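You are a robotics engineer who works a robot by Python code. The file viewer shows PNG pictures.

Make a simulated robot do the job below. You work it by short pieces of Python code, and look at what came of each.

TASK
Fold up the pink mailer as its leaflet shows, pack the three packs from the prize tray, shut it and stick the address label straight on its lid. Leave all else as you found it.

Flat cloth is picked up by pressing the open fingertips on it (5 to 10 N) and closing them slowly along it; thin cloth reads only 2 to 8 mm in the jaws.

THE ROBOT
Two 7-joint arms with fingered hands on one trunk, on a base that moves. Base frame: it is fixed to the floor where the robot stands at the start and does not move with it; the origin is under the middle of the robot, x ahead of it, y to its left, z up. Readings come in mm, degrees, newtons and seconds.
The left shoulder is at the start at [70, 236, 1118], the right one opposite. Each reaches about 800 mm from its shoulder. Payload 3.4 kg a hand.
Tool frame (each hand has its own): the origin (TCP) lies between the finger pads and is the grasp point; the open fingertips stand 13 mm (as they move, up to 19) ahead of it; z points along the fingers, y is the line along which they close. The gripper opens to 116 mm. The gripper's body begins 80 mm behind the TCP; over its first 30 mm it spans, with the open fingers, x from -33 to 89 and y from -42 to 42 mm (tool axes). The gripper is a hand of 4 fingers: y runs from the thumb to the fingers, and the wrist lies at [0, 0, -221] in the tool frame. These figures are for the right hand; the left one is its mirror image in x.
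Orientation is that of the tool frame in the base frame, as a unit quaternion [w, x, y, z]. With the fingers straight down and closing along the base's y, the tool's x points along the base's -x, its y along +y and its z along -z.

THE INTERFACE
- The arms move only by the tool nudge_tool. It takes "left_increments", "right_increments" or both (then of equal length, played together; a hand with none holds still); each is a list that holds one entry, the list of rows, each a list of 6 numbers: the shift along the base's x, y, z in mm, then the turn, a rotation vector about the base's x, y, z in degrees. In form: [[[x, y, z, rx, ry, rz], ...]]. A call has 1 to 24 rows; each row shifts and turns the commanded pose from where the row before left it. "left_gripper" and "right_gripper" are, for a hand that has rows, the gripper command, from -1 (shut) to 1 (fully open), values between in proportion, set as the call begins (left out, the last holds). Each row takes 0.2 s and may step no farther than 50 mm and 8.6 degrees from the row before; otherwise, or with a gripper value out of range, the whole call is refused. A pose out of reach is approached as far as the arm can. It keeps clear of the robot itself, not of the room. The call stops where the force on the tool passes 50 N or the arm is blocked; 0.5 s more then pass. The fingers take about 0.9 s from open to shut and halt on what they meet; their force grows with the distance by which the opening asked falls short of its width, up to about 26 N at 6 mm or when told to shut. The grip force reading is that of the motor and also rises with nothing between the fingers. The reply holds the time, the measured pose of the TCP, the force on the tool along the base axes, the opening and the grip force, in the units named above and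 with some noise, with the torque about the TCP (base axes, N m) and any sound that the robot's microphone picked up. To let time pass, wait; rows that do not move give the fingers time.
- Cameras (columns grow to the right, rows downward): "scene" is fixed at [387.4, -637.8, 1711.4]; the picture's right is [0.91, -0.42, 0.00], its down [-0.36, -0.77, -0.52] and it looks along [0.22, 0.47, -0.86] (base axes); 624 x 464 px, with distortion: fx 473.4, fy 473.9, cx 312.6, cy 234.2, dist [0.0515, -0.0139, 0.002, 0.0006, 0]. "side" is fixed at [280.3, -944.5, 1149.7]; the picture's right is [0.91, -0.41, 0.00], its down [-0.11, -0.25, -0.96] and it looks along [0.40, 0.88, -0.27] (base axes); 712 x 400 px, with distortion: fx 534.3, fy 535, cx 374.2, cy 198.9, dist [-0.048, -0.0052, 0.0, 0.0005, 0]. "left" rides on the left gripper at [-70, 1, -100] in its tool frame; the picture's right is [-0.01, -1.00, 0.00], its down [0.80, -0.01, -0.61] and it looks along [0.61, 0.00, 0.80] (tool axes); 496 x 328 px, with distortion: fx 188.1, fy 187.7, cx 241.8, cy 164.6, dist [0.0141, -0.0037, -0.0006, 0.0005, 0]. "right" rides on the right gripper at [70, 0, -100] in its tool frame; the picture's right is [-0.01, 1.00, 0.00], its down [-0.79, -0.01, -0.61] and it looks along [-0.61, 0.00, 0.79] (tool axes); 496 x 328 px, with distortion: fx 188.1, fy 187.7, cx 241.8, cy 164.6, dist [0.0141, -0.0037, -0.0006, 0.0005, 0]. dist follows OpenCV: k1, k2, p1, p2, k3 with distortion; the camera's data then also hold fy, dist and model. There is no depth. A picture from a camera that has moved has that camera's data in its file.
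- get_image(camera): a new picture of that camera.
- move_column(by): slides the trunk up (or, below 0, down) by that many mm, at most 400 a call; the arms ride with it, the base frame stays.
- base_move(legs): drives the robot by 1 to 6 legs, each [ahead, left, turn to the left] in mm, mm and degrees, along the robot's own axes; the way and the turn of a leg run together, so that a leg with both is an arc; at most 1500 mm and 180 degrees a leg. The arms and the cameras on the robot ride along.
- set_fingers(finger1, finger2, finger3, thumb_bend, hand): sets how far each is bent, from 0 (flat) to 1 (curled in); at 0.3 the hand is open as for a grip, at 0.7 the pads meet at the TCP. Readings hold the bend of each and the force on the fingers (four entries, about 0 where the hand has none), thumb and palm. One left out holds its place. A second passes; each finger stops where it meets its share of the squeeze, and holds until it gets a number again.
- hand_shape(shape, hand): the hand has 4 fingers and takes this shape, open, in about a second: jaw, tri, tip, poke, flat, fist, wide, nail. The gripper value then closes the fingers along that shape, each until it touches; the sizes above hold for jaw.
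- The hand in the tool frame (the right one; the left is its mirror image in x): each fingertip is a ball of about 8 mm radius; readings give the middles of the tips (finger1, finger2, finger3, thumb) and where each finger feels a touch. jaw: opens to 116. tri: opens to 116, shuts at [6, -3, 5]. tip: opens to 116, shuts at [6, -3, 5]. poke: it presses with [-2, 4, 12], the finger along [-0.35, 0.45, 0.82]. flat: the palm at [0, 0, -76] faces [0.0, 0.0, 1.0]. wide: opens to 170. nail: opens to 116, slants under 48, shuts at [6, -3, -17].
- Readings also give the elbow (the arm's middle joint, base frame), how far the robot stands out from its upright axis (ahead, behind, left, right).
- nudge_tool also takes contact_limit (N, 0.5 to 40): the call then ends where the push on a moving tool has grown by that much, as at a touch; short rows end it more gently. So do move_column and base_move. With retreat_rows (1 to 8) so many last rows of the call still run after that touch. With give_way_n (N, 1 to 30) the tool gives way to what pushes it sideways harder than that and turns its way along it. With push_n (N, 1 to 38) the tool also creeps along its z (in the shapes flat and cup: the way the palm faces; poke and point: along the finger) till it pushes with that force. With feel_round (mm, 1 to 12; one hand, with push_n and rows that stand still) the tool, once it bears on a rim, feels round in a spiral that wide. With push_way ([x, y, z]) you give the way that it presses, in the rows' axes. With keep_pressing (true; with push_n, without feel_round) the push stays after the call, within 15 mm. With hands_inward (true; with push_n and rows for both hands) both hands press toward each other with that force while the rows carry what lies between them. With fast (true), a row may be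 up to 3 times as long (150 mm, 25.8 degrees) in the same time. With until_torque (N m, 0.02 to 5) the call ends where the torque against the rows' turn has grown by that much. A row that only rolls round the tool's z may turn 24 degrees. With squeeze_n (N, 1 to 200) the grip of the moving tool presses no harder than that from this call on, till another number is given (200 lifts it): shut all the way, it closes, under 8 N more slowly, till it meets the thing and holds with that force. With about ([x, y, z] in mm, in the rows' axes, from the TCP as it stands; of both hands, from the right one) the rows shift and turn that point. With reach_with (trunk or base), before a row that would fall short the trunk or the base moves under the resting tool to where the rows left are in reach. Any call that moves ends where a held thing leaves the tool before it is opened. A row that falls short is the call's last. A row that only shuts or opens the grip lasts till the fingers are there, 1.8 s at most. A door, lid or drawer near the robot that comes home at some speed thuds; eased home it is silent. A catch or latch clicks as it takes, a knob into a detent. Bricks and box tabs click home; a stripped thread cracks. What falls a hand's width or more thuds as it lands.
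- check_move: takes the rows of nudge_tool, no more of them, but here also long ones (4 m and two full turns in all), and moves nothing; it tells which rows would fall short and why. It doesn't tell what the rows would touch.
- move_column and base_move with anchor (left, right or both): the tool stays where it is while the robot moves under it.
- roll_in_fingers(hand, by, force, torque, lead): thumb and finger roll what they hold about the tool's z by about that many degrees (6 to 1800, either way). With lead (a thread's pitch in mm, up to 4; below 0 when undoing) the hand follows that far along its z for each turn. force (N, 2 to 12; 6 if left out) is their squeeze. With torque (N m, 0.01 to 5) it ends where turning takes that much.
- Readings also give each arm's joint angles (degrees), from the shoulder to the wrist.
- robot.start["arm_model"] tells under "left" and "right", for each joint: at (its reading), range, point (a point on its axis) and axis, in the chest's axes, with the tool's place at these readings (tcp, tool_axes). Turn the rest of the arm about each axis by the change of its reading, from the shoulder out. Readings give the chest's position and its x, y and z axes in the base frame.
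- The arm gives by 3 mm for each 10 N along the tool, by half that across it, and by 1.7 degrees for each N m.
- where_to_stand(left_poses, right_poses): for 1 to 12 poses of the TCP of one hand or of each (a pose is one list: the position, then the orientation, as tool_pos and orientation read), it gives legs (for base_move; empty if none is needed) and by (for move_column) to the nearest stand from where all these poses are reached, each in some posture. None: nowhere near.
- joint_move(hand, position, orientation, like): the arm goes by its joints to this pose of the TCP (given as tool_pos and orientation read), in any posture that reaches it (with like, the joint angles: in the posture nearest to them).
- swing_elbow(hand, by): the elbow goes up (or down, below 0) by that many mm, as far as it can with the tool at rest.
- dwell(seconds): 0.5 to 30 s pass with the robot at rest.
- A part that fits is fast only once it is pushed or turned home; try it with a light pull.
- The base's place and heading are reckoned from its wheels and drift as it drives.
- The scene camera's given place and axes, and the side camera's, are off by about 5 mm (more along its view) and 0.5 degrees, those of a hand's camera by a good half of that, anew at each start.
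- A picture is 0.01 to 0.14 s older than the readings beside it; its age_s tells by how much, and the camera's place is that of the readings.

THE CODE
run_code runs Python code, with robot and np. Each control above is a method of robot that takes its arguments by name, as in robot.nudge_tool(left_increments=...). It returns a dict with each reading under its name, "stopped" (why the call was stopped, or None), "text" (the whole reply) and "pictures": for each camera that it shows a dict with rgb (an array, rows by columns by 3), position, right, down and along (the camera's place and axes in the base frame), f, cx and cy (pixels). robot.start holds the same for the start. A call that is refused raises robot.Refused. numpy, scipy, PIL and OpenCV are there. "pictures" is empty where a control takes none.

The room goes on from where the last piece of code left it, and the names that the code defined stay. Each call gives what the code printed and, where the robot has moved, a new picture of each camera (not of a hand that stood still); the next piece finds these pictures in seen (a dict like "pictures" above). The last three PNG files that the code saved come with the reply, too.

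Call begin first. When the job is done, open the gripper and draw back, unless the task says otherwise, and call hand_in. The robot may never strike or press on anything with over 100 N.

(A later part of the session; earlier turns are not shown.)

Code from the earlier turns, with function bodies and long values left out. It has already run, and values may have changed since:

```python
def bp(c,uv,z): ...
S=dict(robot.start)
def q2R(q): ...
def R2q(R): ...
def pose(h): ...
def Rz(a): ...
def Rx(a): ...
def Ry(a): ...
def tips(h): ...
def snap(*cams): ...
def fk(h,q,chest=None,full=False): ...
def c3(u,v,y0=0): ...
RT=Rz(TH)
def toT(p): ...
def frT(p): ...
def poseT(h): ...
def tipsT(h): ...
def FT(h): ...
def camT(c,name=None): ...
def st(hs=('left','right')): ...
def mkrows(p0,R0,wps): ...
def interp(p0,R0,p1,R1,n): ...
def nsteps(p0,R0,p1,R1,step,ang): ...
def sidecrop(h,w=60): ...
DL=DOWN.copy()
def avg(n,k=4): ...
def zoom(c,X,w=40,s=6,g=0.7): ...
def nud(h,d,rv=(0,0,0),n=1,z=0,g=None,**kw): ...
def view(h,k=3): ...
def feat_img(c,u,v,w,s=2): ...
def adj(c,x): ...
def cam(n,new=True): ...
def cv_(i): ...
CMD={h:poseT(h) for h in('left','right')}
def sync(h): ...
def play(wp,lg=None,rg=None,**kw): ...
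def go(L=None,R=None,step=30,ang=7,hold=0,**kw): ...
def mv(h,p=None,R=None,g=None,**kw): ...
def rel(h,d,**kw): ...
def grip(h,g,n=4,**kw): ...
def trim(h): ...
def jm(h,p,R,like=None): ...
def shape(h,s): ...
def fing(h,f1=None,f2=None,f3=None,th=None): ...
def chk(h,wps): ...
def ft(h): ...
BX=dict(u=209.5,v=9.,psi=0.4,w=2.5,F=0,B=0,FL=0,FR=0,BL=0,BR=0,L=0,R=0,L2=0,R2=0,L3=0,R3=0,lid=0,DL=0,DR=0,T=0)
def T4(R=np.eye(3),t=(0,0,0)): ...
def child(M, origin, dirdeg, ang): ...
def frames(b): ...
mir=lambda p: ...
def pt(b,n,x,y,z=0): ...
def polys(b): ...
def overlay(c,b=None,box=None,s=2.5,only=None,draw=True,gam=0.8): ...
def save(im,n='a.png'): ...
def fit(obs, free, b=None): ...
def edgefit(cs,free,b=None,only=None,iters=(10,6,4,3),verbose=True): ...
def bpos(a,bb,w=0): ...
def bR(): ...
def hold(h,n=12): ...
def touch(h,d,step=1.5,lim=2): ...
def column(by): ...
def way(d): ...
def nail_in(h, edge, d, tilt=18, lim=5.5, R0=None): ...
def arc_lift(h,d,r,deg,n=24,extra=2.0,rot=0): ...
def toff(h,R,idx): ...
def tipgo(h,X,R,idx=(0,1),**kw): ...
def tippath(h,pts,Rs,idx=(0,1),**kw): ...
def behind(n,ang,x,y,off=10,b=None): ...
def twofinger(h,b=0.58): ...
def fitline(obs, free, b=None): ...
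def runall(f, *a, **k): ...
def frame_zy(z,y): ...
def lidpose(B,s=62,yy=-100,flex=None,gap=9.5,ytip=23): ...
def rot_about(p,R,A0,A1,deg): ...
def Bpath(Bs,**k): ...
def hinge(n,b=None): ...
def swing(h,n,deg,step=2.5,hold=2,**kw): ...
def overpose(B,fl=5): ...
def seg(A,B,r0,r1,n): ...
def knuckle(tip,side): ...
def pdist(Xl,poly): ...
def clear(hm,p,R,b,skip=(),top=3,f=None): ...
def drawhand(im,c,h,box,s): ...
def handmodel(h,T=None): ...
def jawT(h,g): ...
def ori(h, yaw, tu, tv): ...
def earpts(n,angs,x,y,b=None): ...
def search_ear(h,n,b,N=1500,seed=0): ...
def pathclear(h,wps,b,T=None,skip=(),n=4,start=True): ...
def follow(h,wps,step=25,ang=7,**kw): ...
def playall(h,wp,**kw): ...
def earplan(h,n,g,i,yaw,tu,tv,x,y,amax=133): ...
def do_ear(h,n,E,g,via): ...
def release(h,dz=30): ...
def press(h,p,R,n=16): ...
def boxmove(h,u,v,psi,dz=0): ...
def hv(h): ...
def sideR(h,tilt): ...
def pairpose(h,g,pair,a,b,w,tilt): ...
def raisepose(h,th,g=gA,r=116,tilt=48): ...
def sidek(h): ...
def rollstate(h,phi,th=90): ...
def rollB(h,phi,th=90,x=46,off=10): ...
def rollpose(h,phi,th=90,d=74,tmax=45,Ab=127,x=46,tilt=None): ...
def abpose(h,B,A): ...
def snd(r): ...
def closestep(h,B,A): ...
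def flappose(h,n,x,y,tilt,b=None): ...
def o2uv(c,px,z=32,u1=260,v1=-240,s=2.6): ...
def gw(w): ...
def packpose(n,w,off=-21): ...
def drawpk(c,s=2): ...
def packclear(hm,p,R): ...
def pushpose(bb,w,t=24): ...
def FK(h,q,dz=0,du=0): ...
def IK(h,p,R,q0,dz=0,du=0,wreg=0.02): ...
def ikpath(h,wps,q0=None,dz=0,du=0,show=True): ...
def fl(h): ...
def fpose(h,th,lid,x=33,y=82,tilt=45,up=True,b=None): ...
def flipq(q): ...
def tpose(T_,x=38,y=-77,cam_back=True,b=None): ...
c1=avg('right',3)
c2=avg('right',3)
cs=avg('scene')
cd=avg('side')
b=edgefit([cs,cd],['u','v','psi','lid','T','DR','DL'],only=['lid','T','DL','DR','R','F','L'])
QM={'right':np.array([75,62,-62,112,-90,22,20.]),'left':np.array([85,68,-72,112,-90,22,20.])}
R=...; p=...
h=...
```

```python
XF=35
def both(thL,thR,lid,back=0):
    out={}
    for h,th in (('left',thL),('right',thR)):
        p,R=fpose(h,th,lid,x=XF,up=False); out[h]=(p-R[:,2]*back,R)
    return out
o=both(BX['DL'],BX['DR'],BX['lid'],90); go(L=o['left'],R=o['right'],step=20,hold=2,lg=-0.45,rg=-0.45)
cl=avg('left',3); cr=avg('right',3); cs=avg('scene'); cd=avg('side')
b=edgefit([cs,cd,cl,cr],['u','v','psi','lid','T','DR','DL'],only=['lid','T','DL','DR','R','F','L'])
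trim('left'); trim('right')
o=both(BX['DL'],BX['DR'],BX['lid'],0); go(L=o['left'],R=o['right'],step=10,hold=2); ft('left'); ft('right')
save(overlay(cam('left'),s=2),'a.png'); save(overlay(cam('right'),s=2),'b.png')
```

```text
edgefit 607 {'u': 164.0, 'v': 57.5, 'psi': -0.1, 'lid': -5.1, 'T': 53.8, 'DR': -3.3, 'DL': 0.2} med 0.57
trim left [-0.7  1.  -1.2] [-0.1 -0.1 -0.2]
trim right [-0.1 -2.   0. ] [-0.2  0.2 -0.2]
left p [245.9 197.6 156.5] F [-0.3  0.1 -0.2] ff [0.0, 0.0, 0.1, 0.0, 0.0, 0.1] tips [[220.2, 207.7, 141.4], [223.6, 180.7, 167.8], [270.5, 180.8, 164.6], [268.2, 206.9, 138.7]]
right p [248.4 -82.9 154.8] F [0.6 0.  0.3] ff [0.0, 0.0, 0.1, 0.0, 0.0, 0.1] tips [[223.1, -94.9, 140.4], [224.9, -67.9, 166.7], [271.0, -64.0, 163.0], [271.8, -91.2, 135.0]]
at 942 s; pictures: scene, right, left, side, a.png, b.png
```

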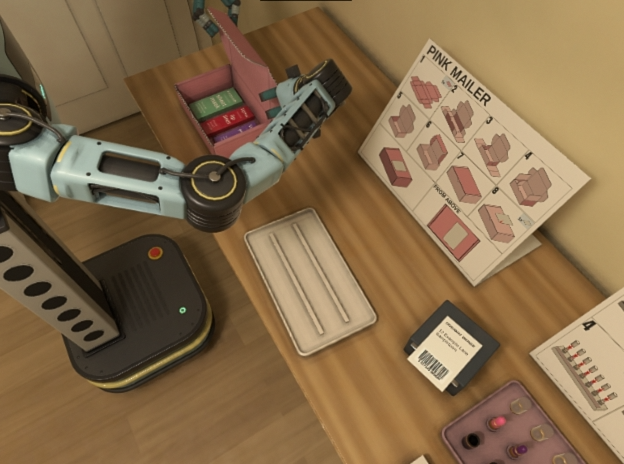

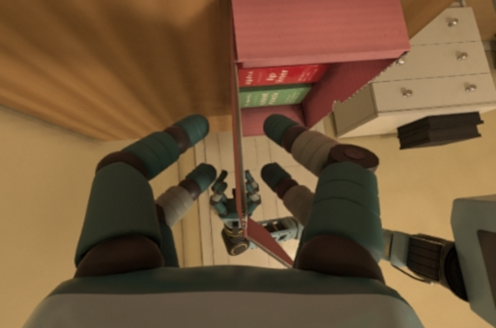

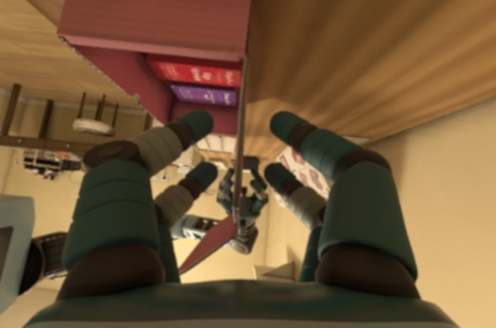

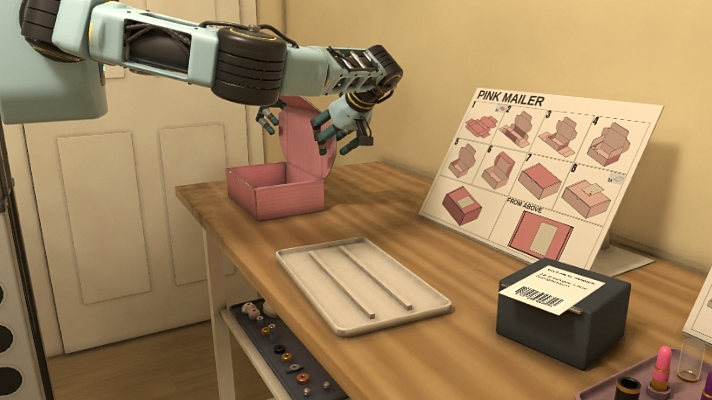

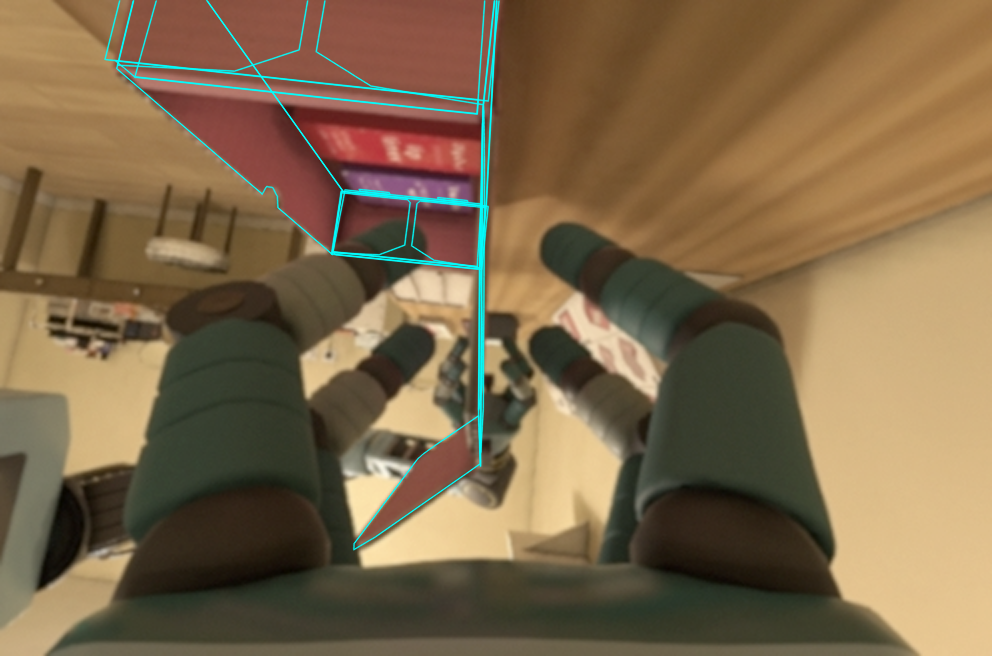

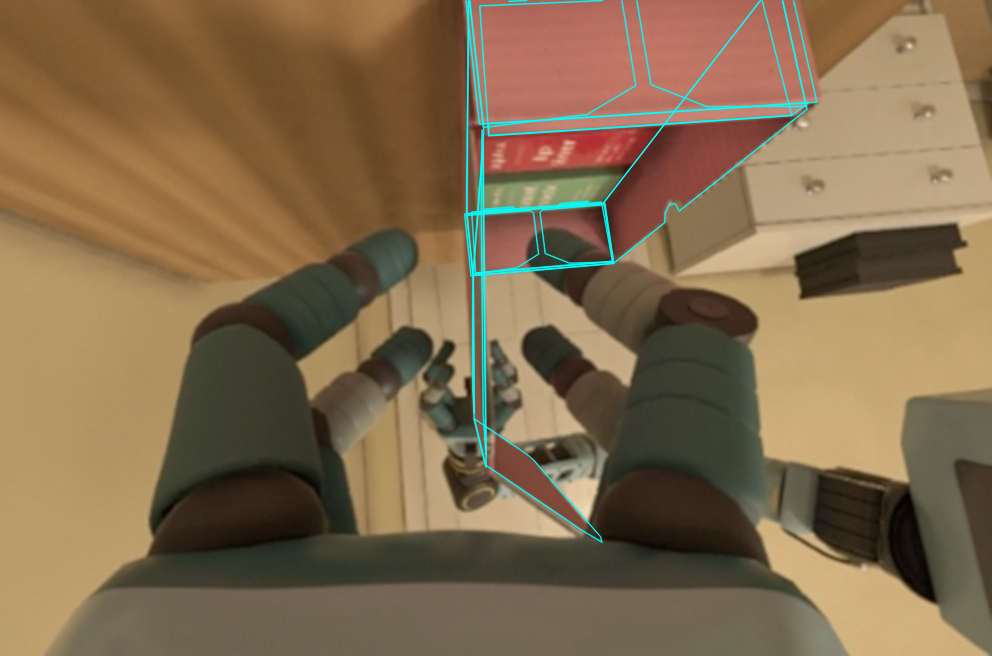

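```python
def play2(os_,**kw):
    wp={h:[o[h] for o in os_] for h in ('left','right')}
    for i in range(3):
        r=play(wp,**kw)
        if not(r['stopped'] and 'left the tool' in r['stopped']): break
        k=int(np.argmin([np.linalg.norm(w[0]-CMD['left'][0]) for w in wp['left']])); wp={h:w[min(k+1,len(w)-1):] for h,w in wp.items()}
    return r
def rep():
    for h in ('left','right'): print(' ',h,'F',FT(h).round(1),'M',(np.array(S[h+'_torque'])@RT).round(2),'ff',S[h+'_finger forces'],'err',(poseT(h)[0]-CMD[h][0]).round(1))
o=both(BX['DL'],BX['DR'],BX['lid'])
play2([o]*4,lg=-1,rg=-1,squeeze_n=14); rep()
for t0 in (0,31,62):
    ts=t0+np.linspace(0,31,8)[1:]
    r=play2([both(t,t-3.6*max(0,1-t/31),BX['lid']) for t in ts]+[both(ts[-1],ts[-1],BX['lid'])]*2); print(ts[-1],r['stopped']); rep()
    if max(np.linalg.norm(FT(h)) for h in ('left','right'))>14: break
BX.update(DL=ts[-1],DR=ts[-1])
save(overlay(cam('left'),s=2),'a.png'); save(overlay(cam('right'),s=2),'b.png'); save(overlay(cam('scene'),box=(130,0,330,220),s=4),'c.png')
```

```text
left F [-0.  -1.5  0.4] M [ 0.1 -0.   0. ] ff [12.8, 12.5, 11.6, 0.1, 13.7, 0.0] err [ 0.1 -2.1  0.7]
  right F [-0.4  1.7 -0.3] M [0. 0. 0.] ff [10.5, 12.9, 12.0, 0.1, 11.4, 0.0] err [ 0.8  0.6 -1.3]
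31.0 None
  left F [-0.2 -0.6 -1. ] M [ 0.1 -0.  -0.1] ff [12.8, 14.0, 10.4, 0.0, 16.4, 0.1] err [-0.1  0.5  2.2]
  right F [ 0.9  0.5 -0.8] M [-0.1 -0.1  0.1] ff [9.9, 14.4, 10.8, 0.0, 13.5, 0.0] err [ 0.   1.8 -1.4]
62.0 None
  left F [-0.1  3.2 -0.6] M [ 0.1  0.  -0.1] ff [13.0, 12.9, 12.2, 0.0, 15.9, 0.0] err [ 1.9 -0.2  3.2]
  right F [ 0.6 -2.2 -0.4] M [-0.1 -0.   0. ] ff [10.2, 13.0, 12.5, 0.0, 13.0, 0.1] err [ 2.1 -0.6  0.7]
93.0 None
  left F [ 0.1  4.3 -0.2] M [ 0.  -0.   0.1] ff [13.4, 11.2, 14.2, 0.0, 15.0, 0.0] err [-0.8  0.5  3.8]
  right F [-0.4 -4.1 -0.8] M [ 0.   0.  -0.1] ff [9.4, 11.6, 14.2, 0.0, 11.0, 0.0] err [ 0.8  0.1 -0.4]
at 950 s; pictures: scene, right, left, side, a.png, b.png, c.png
```

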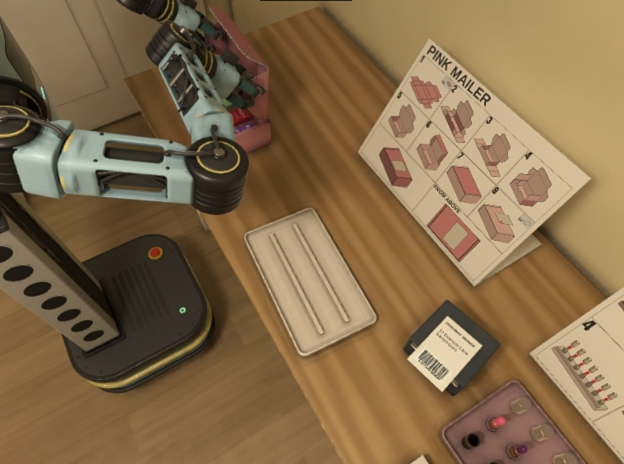

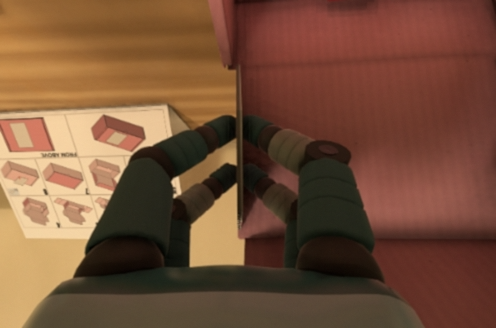

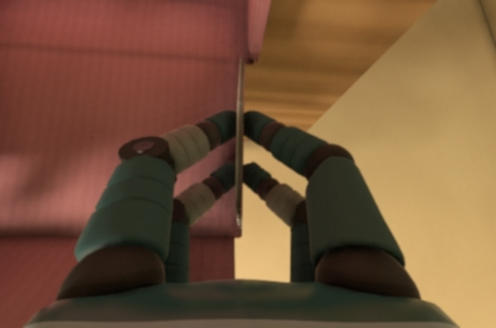

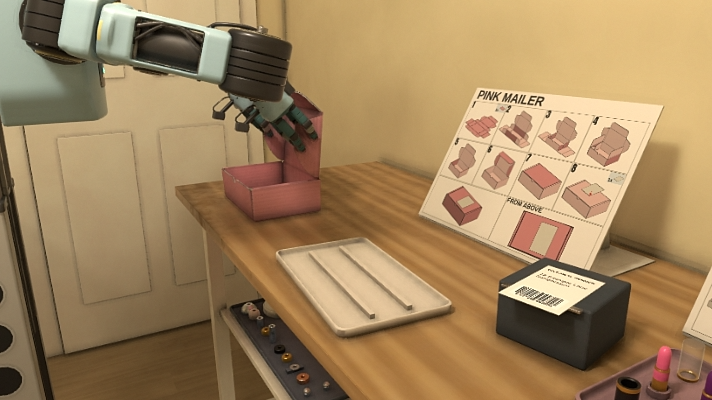

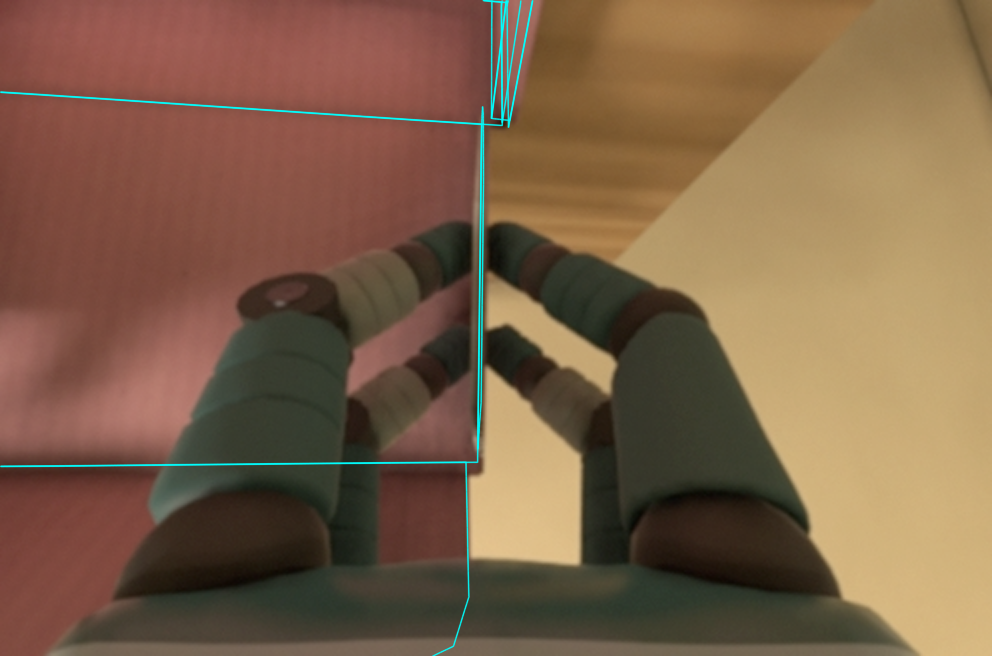

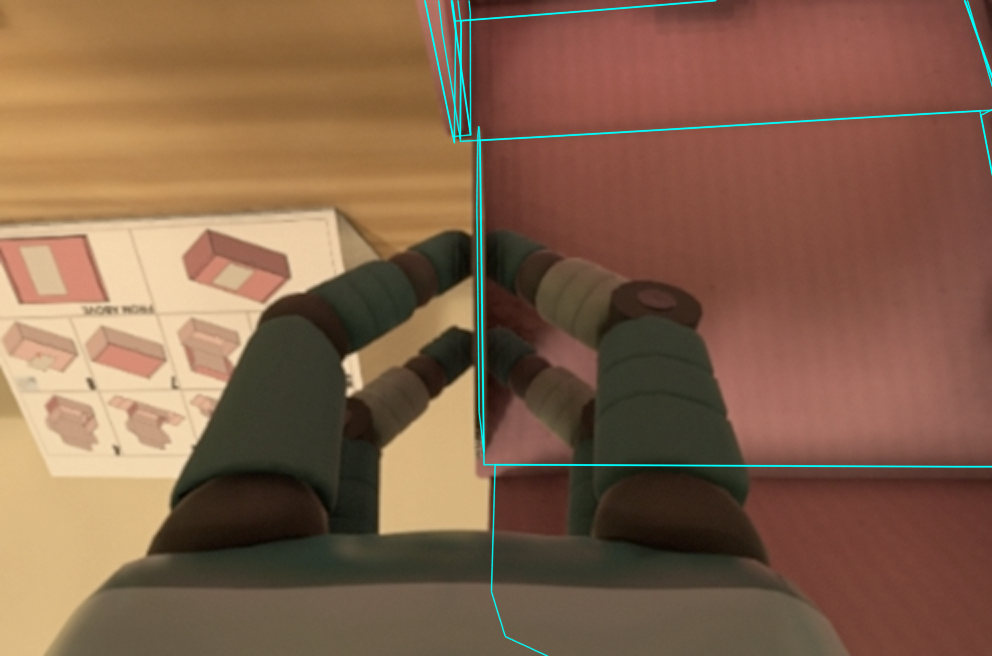

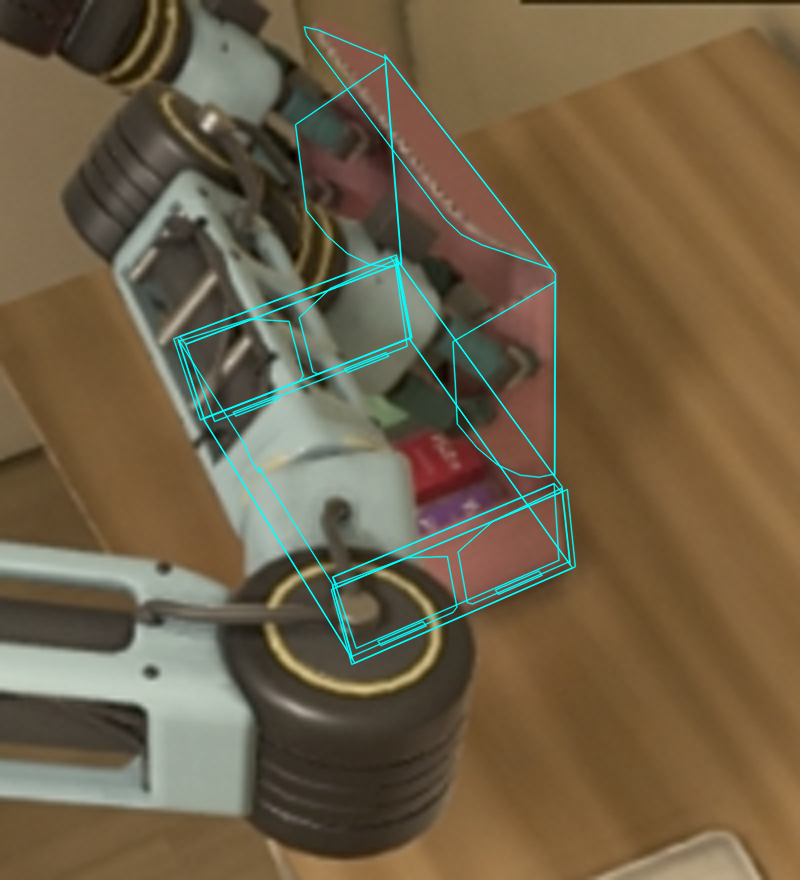

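```python
cl=avg('left',3); cr=avg('right',3); cs=avg('scene'); cd=avg('side')
b=edgefit([cs,cd,cl,cr],['u','v','psi','lid','T'],only=['lid','T','R','F','L','B'])
b3=edgefit([cs,cd],['u','v','psi'],b,only=['R','F','L'])
save(overlay(cd,b,box=(190,60,390,260),s=4),'a.png'); save(overlay(cr,b,s=2),'b.png'); save(overlay(cs,b,box=(130,0,330,220),s=4),'c.png')
```

```text
edgefit 256 {'u': 157.0, 'v': 56.7, 'psi': 0.1, 'lid': -8.6, 'T': 55.5} med 0.37
edgefit 104 {'u': 156.4, 'v': 58.2, 'psi': 0.3} med 0.38
at 950 s; pictures: a.png, b.png, c.png
```

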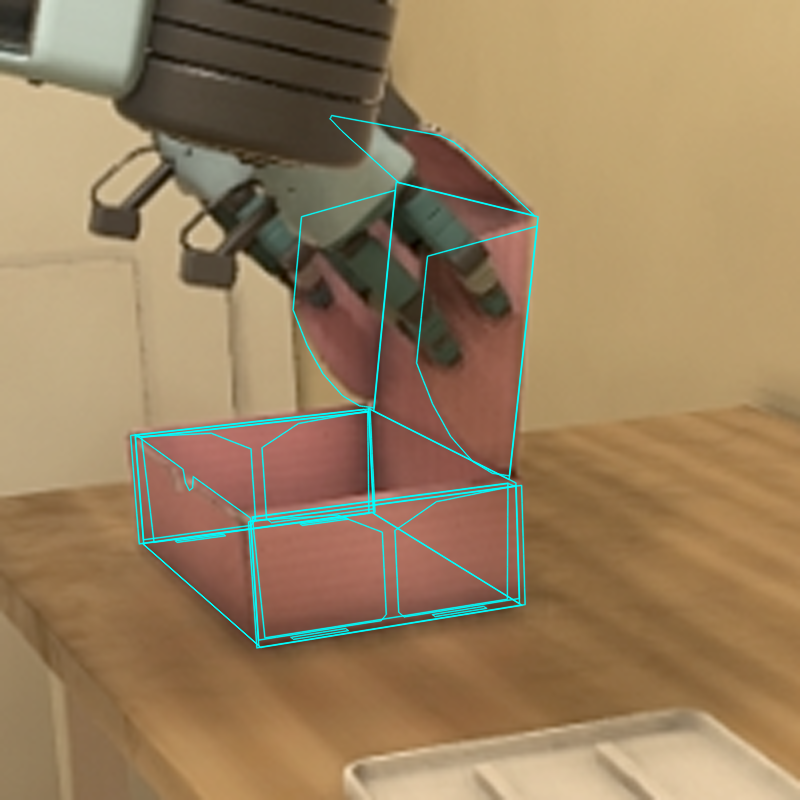

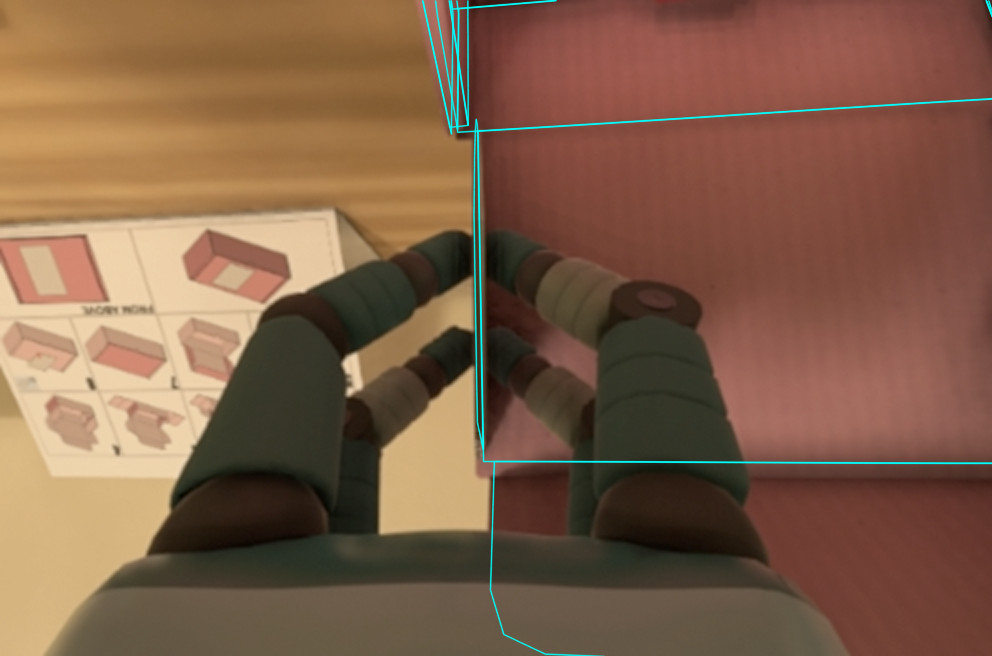

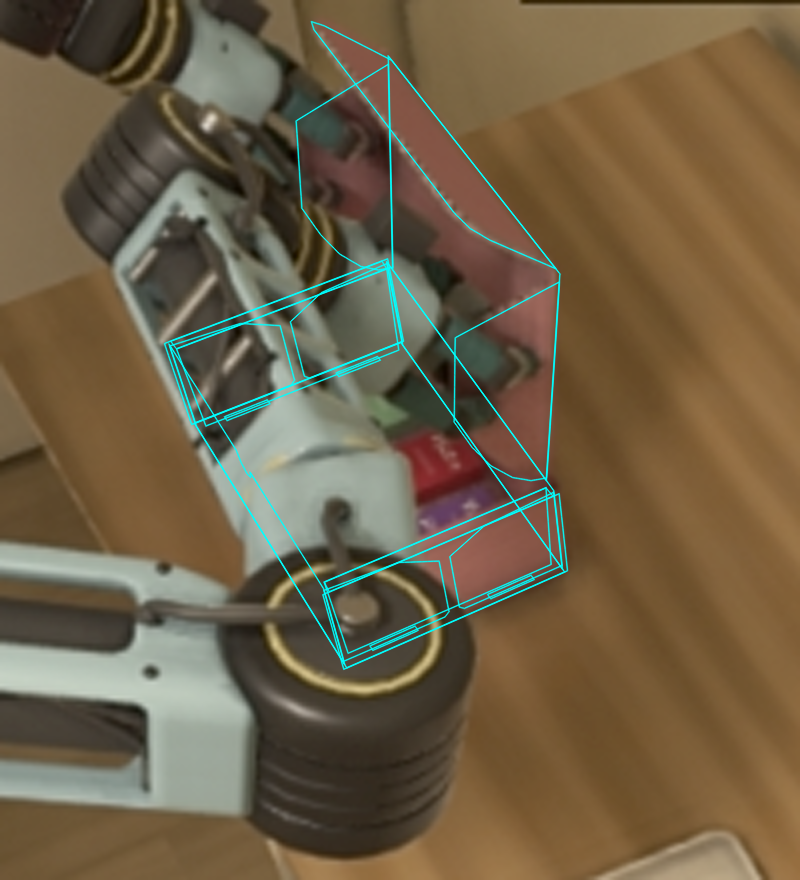

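```python
BX.update(u=156.8,v=57.3,psi=0.1,lid=-8.6,T=55.5)
play2([{h:CMD[h] for h in CMD}]*3,lg=-1,rg=-1,squeeze_n=22); rep()
C0={h:CMD[h] for h in CMD}; H0,H1=hinge('lid'); H0=H0+[0,0,1.5]; H1=H1+[0,0,1.5]
def lidrot(a): return {h:rot_about(*C0[h],H0,H1,a) for h in C0}
for a0,a1 in ((0,14),(14,24),(24,32)):
    r=play2([lidrot(a) for a in np.arange(a0+2,a1+.1,2)]+[lidrot(a1)]*2); print(a1,r['stopped']); rep()
    if max(np.linalg.norm(FT(h)) for h in ('left','right'))>14: break
BX['lid']=-8.6+a1
save(overlay(cam('left'),s=2,draw=False),'a.png'); save(overlay(cam('right'),s=2,draw=False),'b.png'); save(overlay(cam('side'),box=(190,60,390,260),s=4),'c.png')
```

```text
left F [0.2 4.4 0.7] M [0.  0.  0.1] ff [19.6, 18.3, 20.5, 0.0, 21.5, 0.0] err [-0.6  0.4  3.6]
  right F [-0.2 -4.8 -0.6] M [-0. -0. -0.] ff [16.8, 18.4, 20.9, 0.0, 18.5, 0.0] err [ 1.   0.2 -0.2]
14 None
  left F [-0.8  4.6  1.6] M [-0.   0.1  0.1] ff [20.9, 18.3, 21.5, 0.0, 22.4, 0.0] err [ 0.2 -1.8  2.9]
  right F [-0.1 -5.1 -1.1] M [ 0.   0.1 -0.1] ff [18.4, 18.0, 22.3, 0.0, 19.2, 0.0] err [-0.4  0.2  0.1]
24 None
  left F [-0.   5.  -0.6] M [-0.1  0.1  0.1] ff [21.5, 17.8, 21.1, 0.1, 22.6, 0.0] err [-1.6 -0.7  3.5]
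  right F [-1.2 -3.2  0.1] M [ 0.   0.1 -0.1] ff [18.5, 18.6, 21.8, 0.0, 19.5, 0.0] err [-0.3  2.1  0.3]
32 None
  left F [-0.4  4.4 -0.3] M [-0.1  0.1  0.1] ff [21.7, 18.1, 20.8, 0.0, 22.5, 0.0] err [-0.7 -1.   3.4]
  right F [-0.6 -2.8  1.3] M [ 0.   0.1 -0.1] ff [17.8, 19.2, 21.4, 0.0, 19.1, 0.1] err [-0.5  1.1  0.3]
at 956 s; pictures: scene, right, left, side, a.png, b.png, c.png
```

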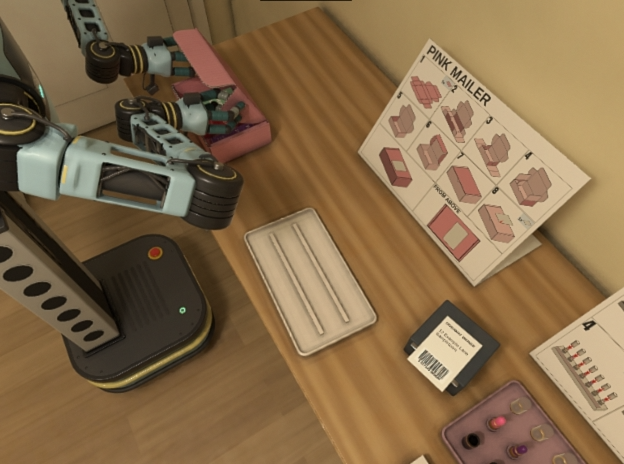

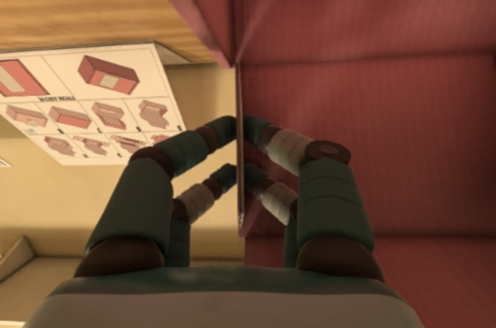

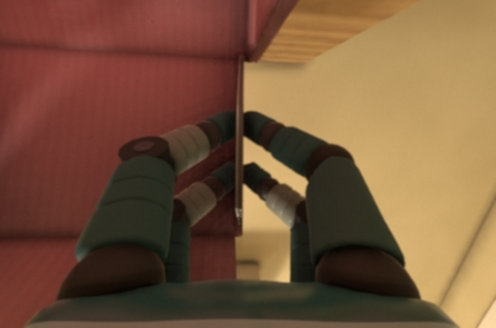

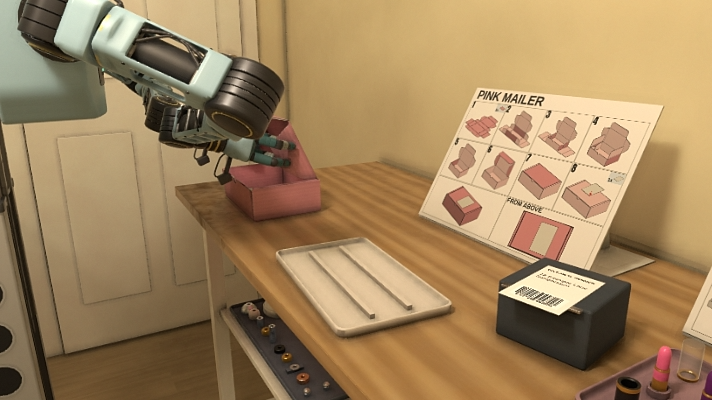

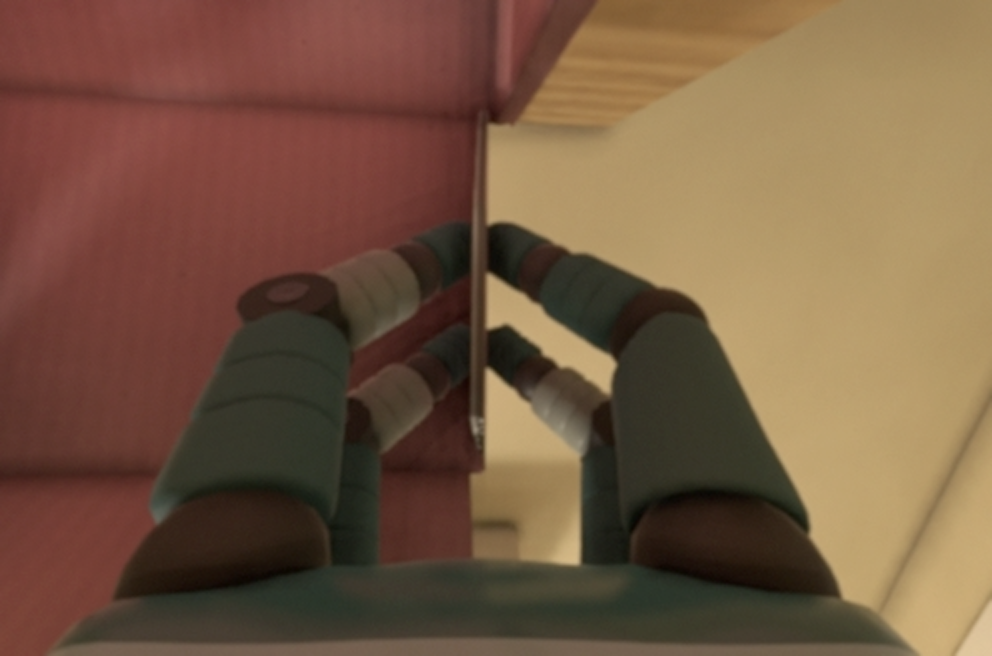

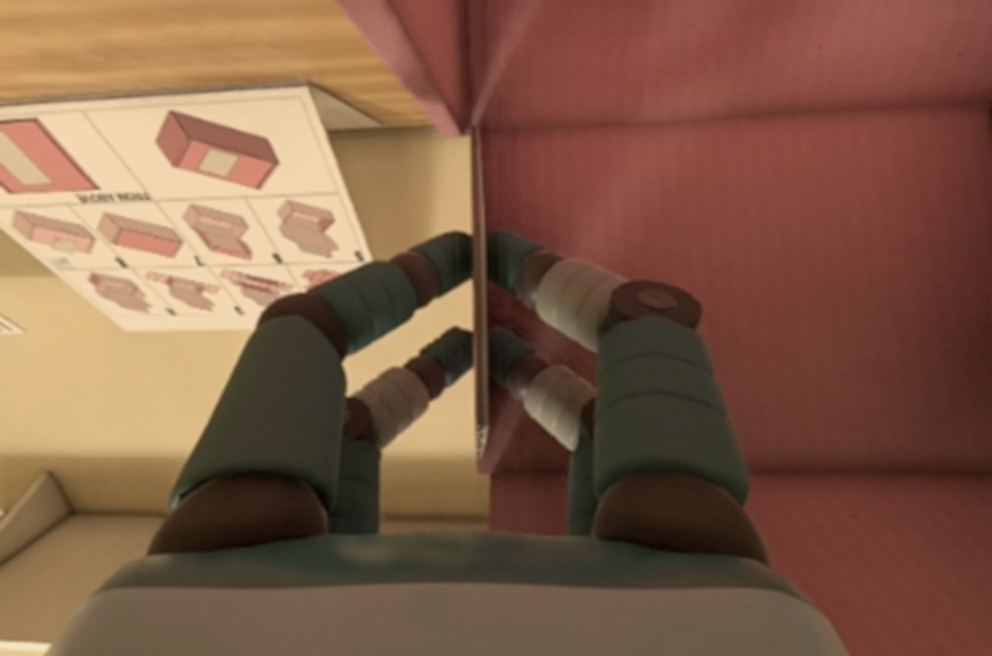

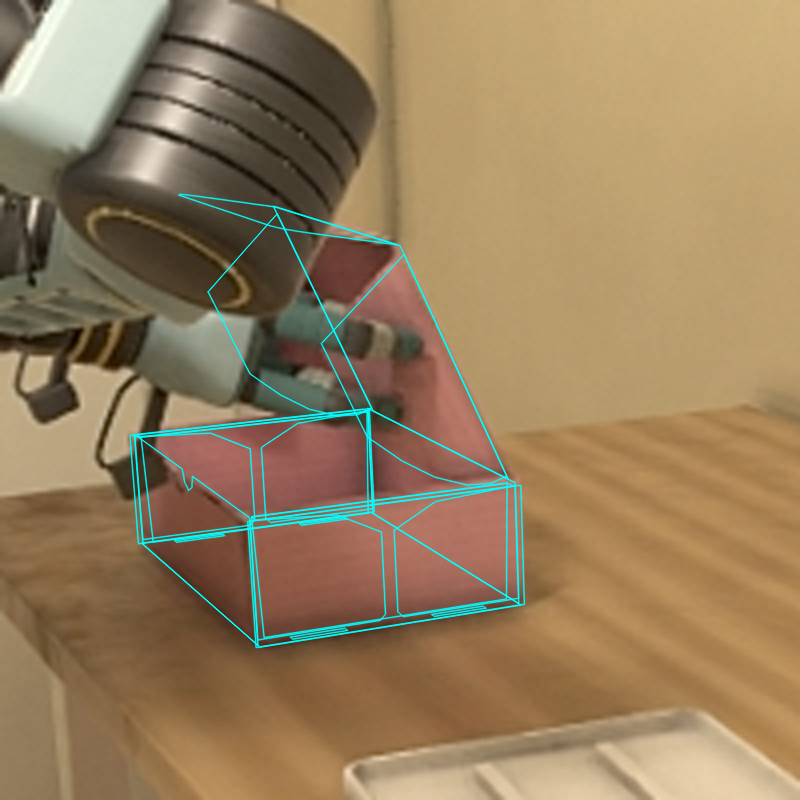

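```python
amax=32
for a in (44,48,50,52,54):
    cc=[clear(handmodel(h),*lidrot(a)[h],dict(BX,lid=-8.6+a),skip=(('tip',fl(h)),('dist',fl(h))),top=2) for h in ('left','right')]
    print(a,cc)
    if min(c[0][0] for c in cc)>5: amax=a
print(amax)
for a0,a1 in ((32,42),(42,amax)):
    r=play2([lidrot(a) for a in np.arange(a0+2,a1+.1,2)]+[lidrot(a1)]*2); print(a1,r['stopped']); rep()
    if max(np.linalg.norm(FT(h)) for h in ('left','right'))>12: break
BX['lid']=-8.6+a1; st()
save(overlay(cam('left'),s=2,draw=False),'a.png'); save(overlay(cam('right'),s=2,draw=False),'b.png'); save(overlay(cam('side'),box=(190,60,390,260),s=4),'c.png')
```

```text
44 [[(11.8, 'tip1', 'lid'), (19.1, 'box', 'T')], [(13.1, 'tip1', 'lid'), (19.3, 'tip3', 'R2')]]
48 [[(11.7, 'tip1', 'lid'), (14.2, 'dist3', 'L2')], [(13.1, 'tip1', 'lid'), (13.2, 'dist3', 'R2')]]
50 [[(9.8, 'prox0', 'F'), (10.9, 'dist3', 'L2')], [(9.5, 'prox0', 'F'), (9.9, 'dist3', 'R2')]]
52 [[(4.7, 'prox0', 'F'), (7.7, 'dist3', 'L2')], [(4.4, 'prox0', 'F'), (6.6, 'dist3', 'R2')]]
54 [[(-0.3, 'prox0', 'F'), (4.5, 'dist3', 'L2')], [(-0.6, 'prox0', 'F'), (3.4, 'dist3', 'R2')]]
50
42 None
  left F [-0.8  1.6  1.5] M [-0.1  0.1 -0. ] ff [22.0, 19.0, 19.5, 0.1, 22.9, 0.1] err [ 0.3 -0.8  2.3]
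  right F [-0.3 -1.4 -1. ] M [ 0.   0.1 -0. ] ff [17.5, 20.1, 20.8, 0.0, 18.6, 0.0] err [-0.3 -0.4  1.3]
50 None
  left F [ 0.7  3.  -1.6] M [-0.1  0.1  0. ] ff [21.6, 18.3, 21.2, 0.0, 22.0, 0.0] err [0.3 1.  0.7]
  right F [ 1.  -3.6  2.4] M [ 0.1  0.1 -0.1] ff [17.5, 19.5, 21.7, 0.0, 18.3, 0.1] err [-1.4  0.1  0.9]
left p [148.3 160.7 110.5] z [1.0, 0.04, -0.02] y [0.04, -1.0, 0.04] F [ 0.7  3.  -1.6] w 0.3 ff [21.6, 18.3, 21.2, 0.0, 22.0, 0.0] 
   q [52.4, 40.8, -115.0, 121.8, -49.5, -99.9, 23.1] elb [-51.8 425.8 244.4]
right p [146.4 -45.1 110.2] z [1.0, -0.04, -0.0] y [0.04, 1.0, 0.04] F [ 1.  -3.6  2.4] w 2.1 ff [17.5, 19.5, 21.7, 0.0, 18.3, 0.1] 
   q [53.0, 28.8, -115.1, 115.6, -45.7, -104.5, 21.1] elb [ -29.2 -316.1  229.4]
at 959 s; pictures: scene, right, left, side, a.png, b.png, c.png
```

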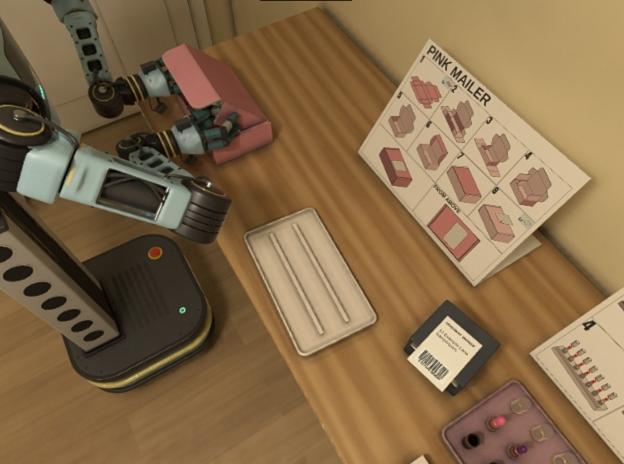

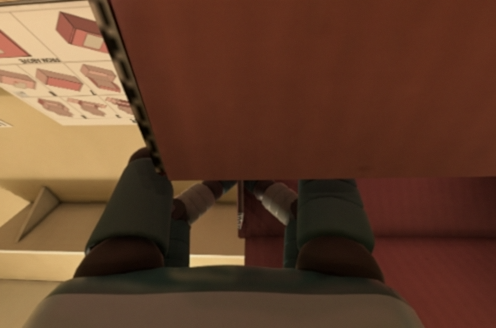

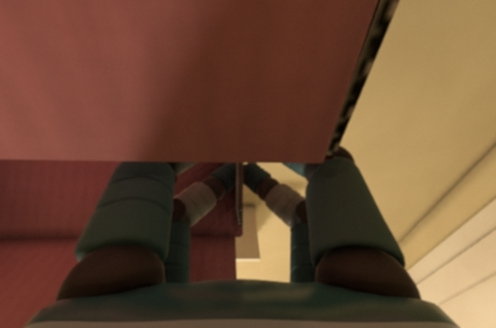

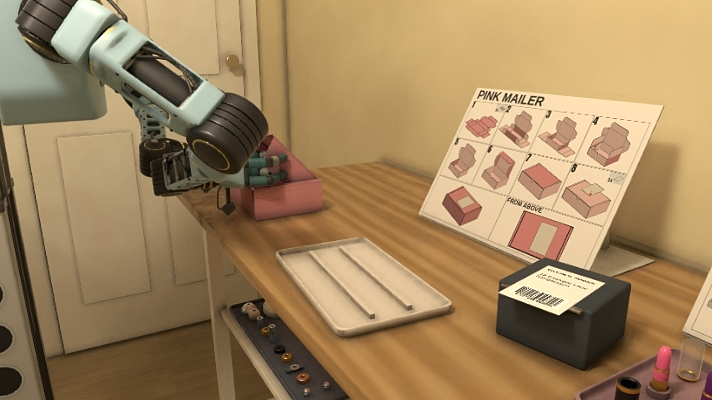

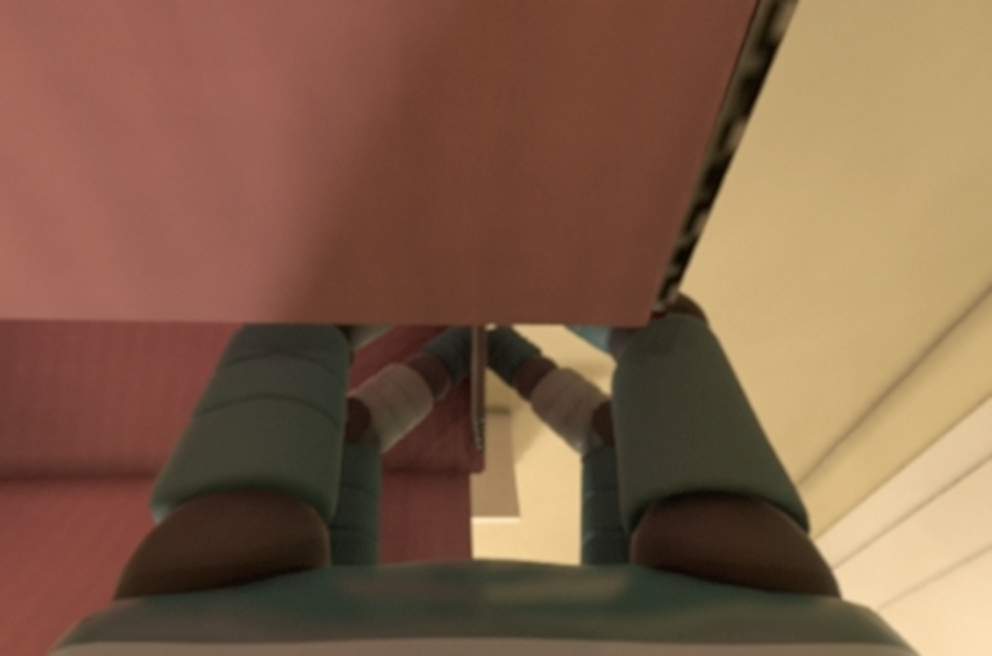

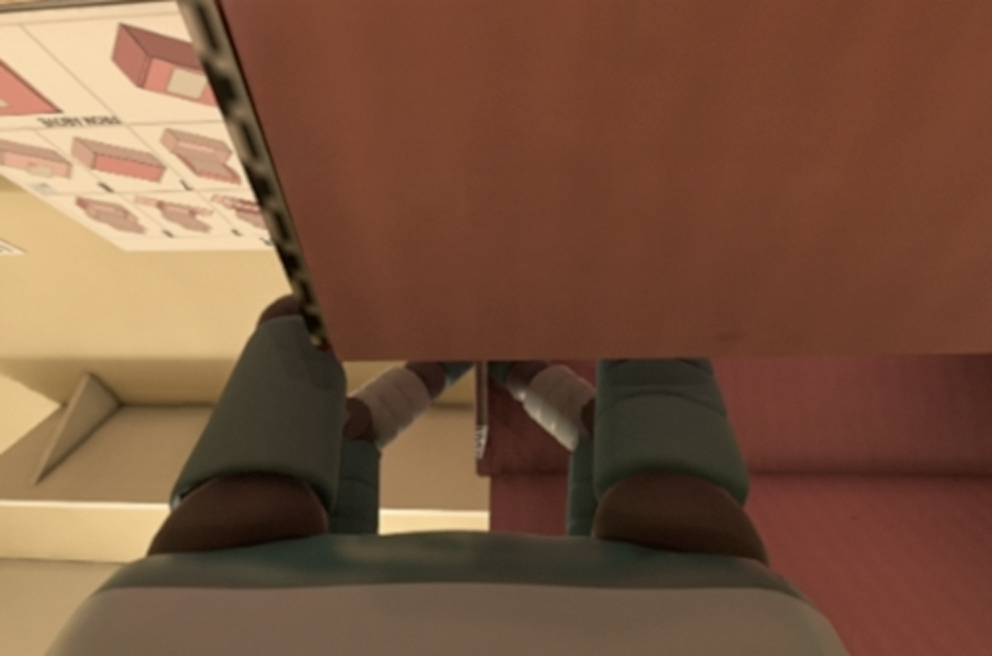

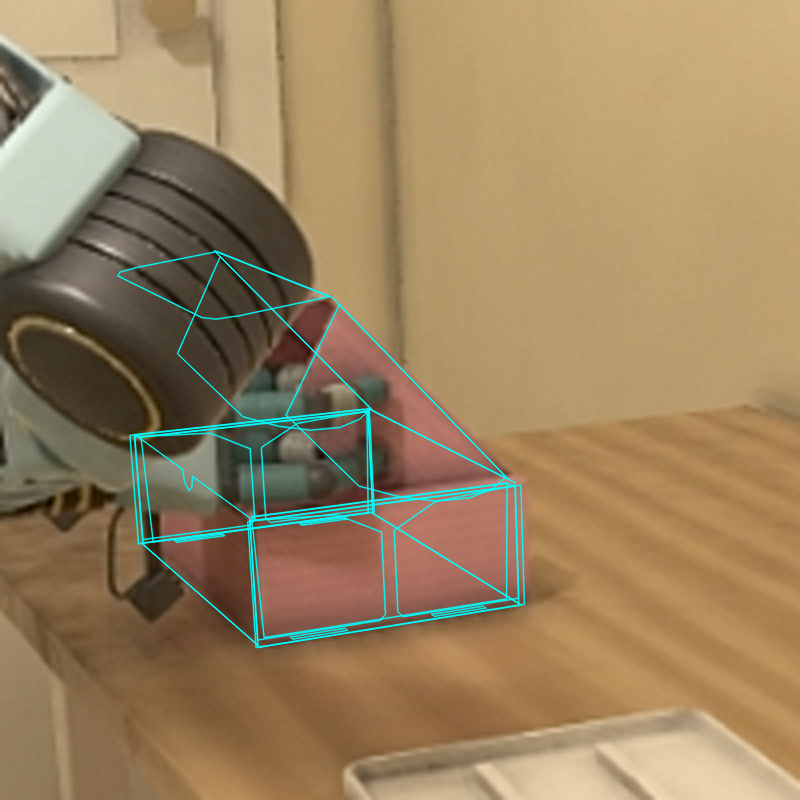

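```python
h='right'; p,R=CMD[h]
W=[(p+[-56,0,4],R),(p+[-56,-95,10],R)]
print(chk(h,W)[:300]); print(pathclear(h,W,dict(BX,DR=88),jawT(h,-0.6),n=8))
grip(h,-0.8,n=3,squeeze_n=200); ft(h); grip(h,-0.6,n=3); rep()
follow(h,W,step=10); st()
cs=avg('scene'); cd=avg('side')
b=edgefit([cs,cd],['u','v','psi','lid','T'],only=['lid','T','R','F'])
save(overlay(cam('right'),s=2,draw=False),'a.png'); save(overlay(cs,b,box=(130,0,330,220),s=4),'b.png'); save(overlay(cd,box=(190,60,390,260),s=4,draw=False),'c.png')
```

```text
every row is in reach
right fingertips at the last pose, as now bent (base frame): [[503.0, 40.0, 900.0], [503.0, 37.0, 938.0], [505.0, 24.0, 938.0], [504.0, 27.0, 901.0]]
[(6.1, 'tip3', 'DR'), (9.2, 'tip1', 'DR')]
right p [146.2 -44.6 109.8] F [ 0.4 -1.4  0.4] ff [0.0, 0.0, 0.2, 0.0, 0.9, 0.0] tips [[149.1, -33.8, 91.4], [151.3, -34.1, 128.9], [149.8, -56.5, 128.9], [148.8, -55.1, 91.0]]
  left F [1.  0.4 0.3] M [-0.   0.1 -0. ] ff [21.7, 19.1, 19.1, 0.0, 22.4, 0.0] err [0.3 0.7 0.9]
  right F [-0.3  0.5  0.8] M [-0.  -0.1  0. ] ff [0.1, 0.1, 0.0, 0.0, 0.0, 0.0] err [0.7 1.7 0. ]
left p [147.7 158.4 112.1] z [1.0, 0.04, -0.02] y [0.04, -1.0, 0.04] F [-0.1  0.9  0.2] w 0.3 ff [21.6, 19.3, 19.0, 0.0, 22.4, 0.0] 
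   q [52.4, 40.7, -115.0, 121.6, -49.4, -99.8, 23.1] elb [-54.2 423.7 243.7]
right p [  92.4 -140.1  121.1] z [1.0, -0.03, -0.0] y [0.03, 1.0, 0.03] F [-0.6  0.1  0.3] w 23.4 ff [0.1, 0.0, 0.0, 0.0, 0.0, 0.0] 
   q [35.4, 55.1, -107.0, 131.1, -66.2, -94.9, 19.7] elb [-126.3 -414.6  240. ]
edgefit 250 {'u': 160.5, 'v': 56.4, 'psi': -0.5, 'lid': 41.5, 'T': 52.2} med 0.36
at 966 s; pictures: scene, right, left, side, a.png, b.png, c.png
```

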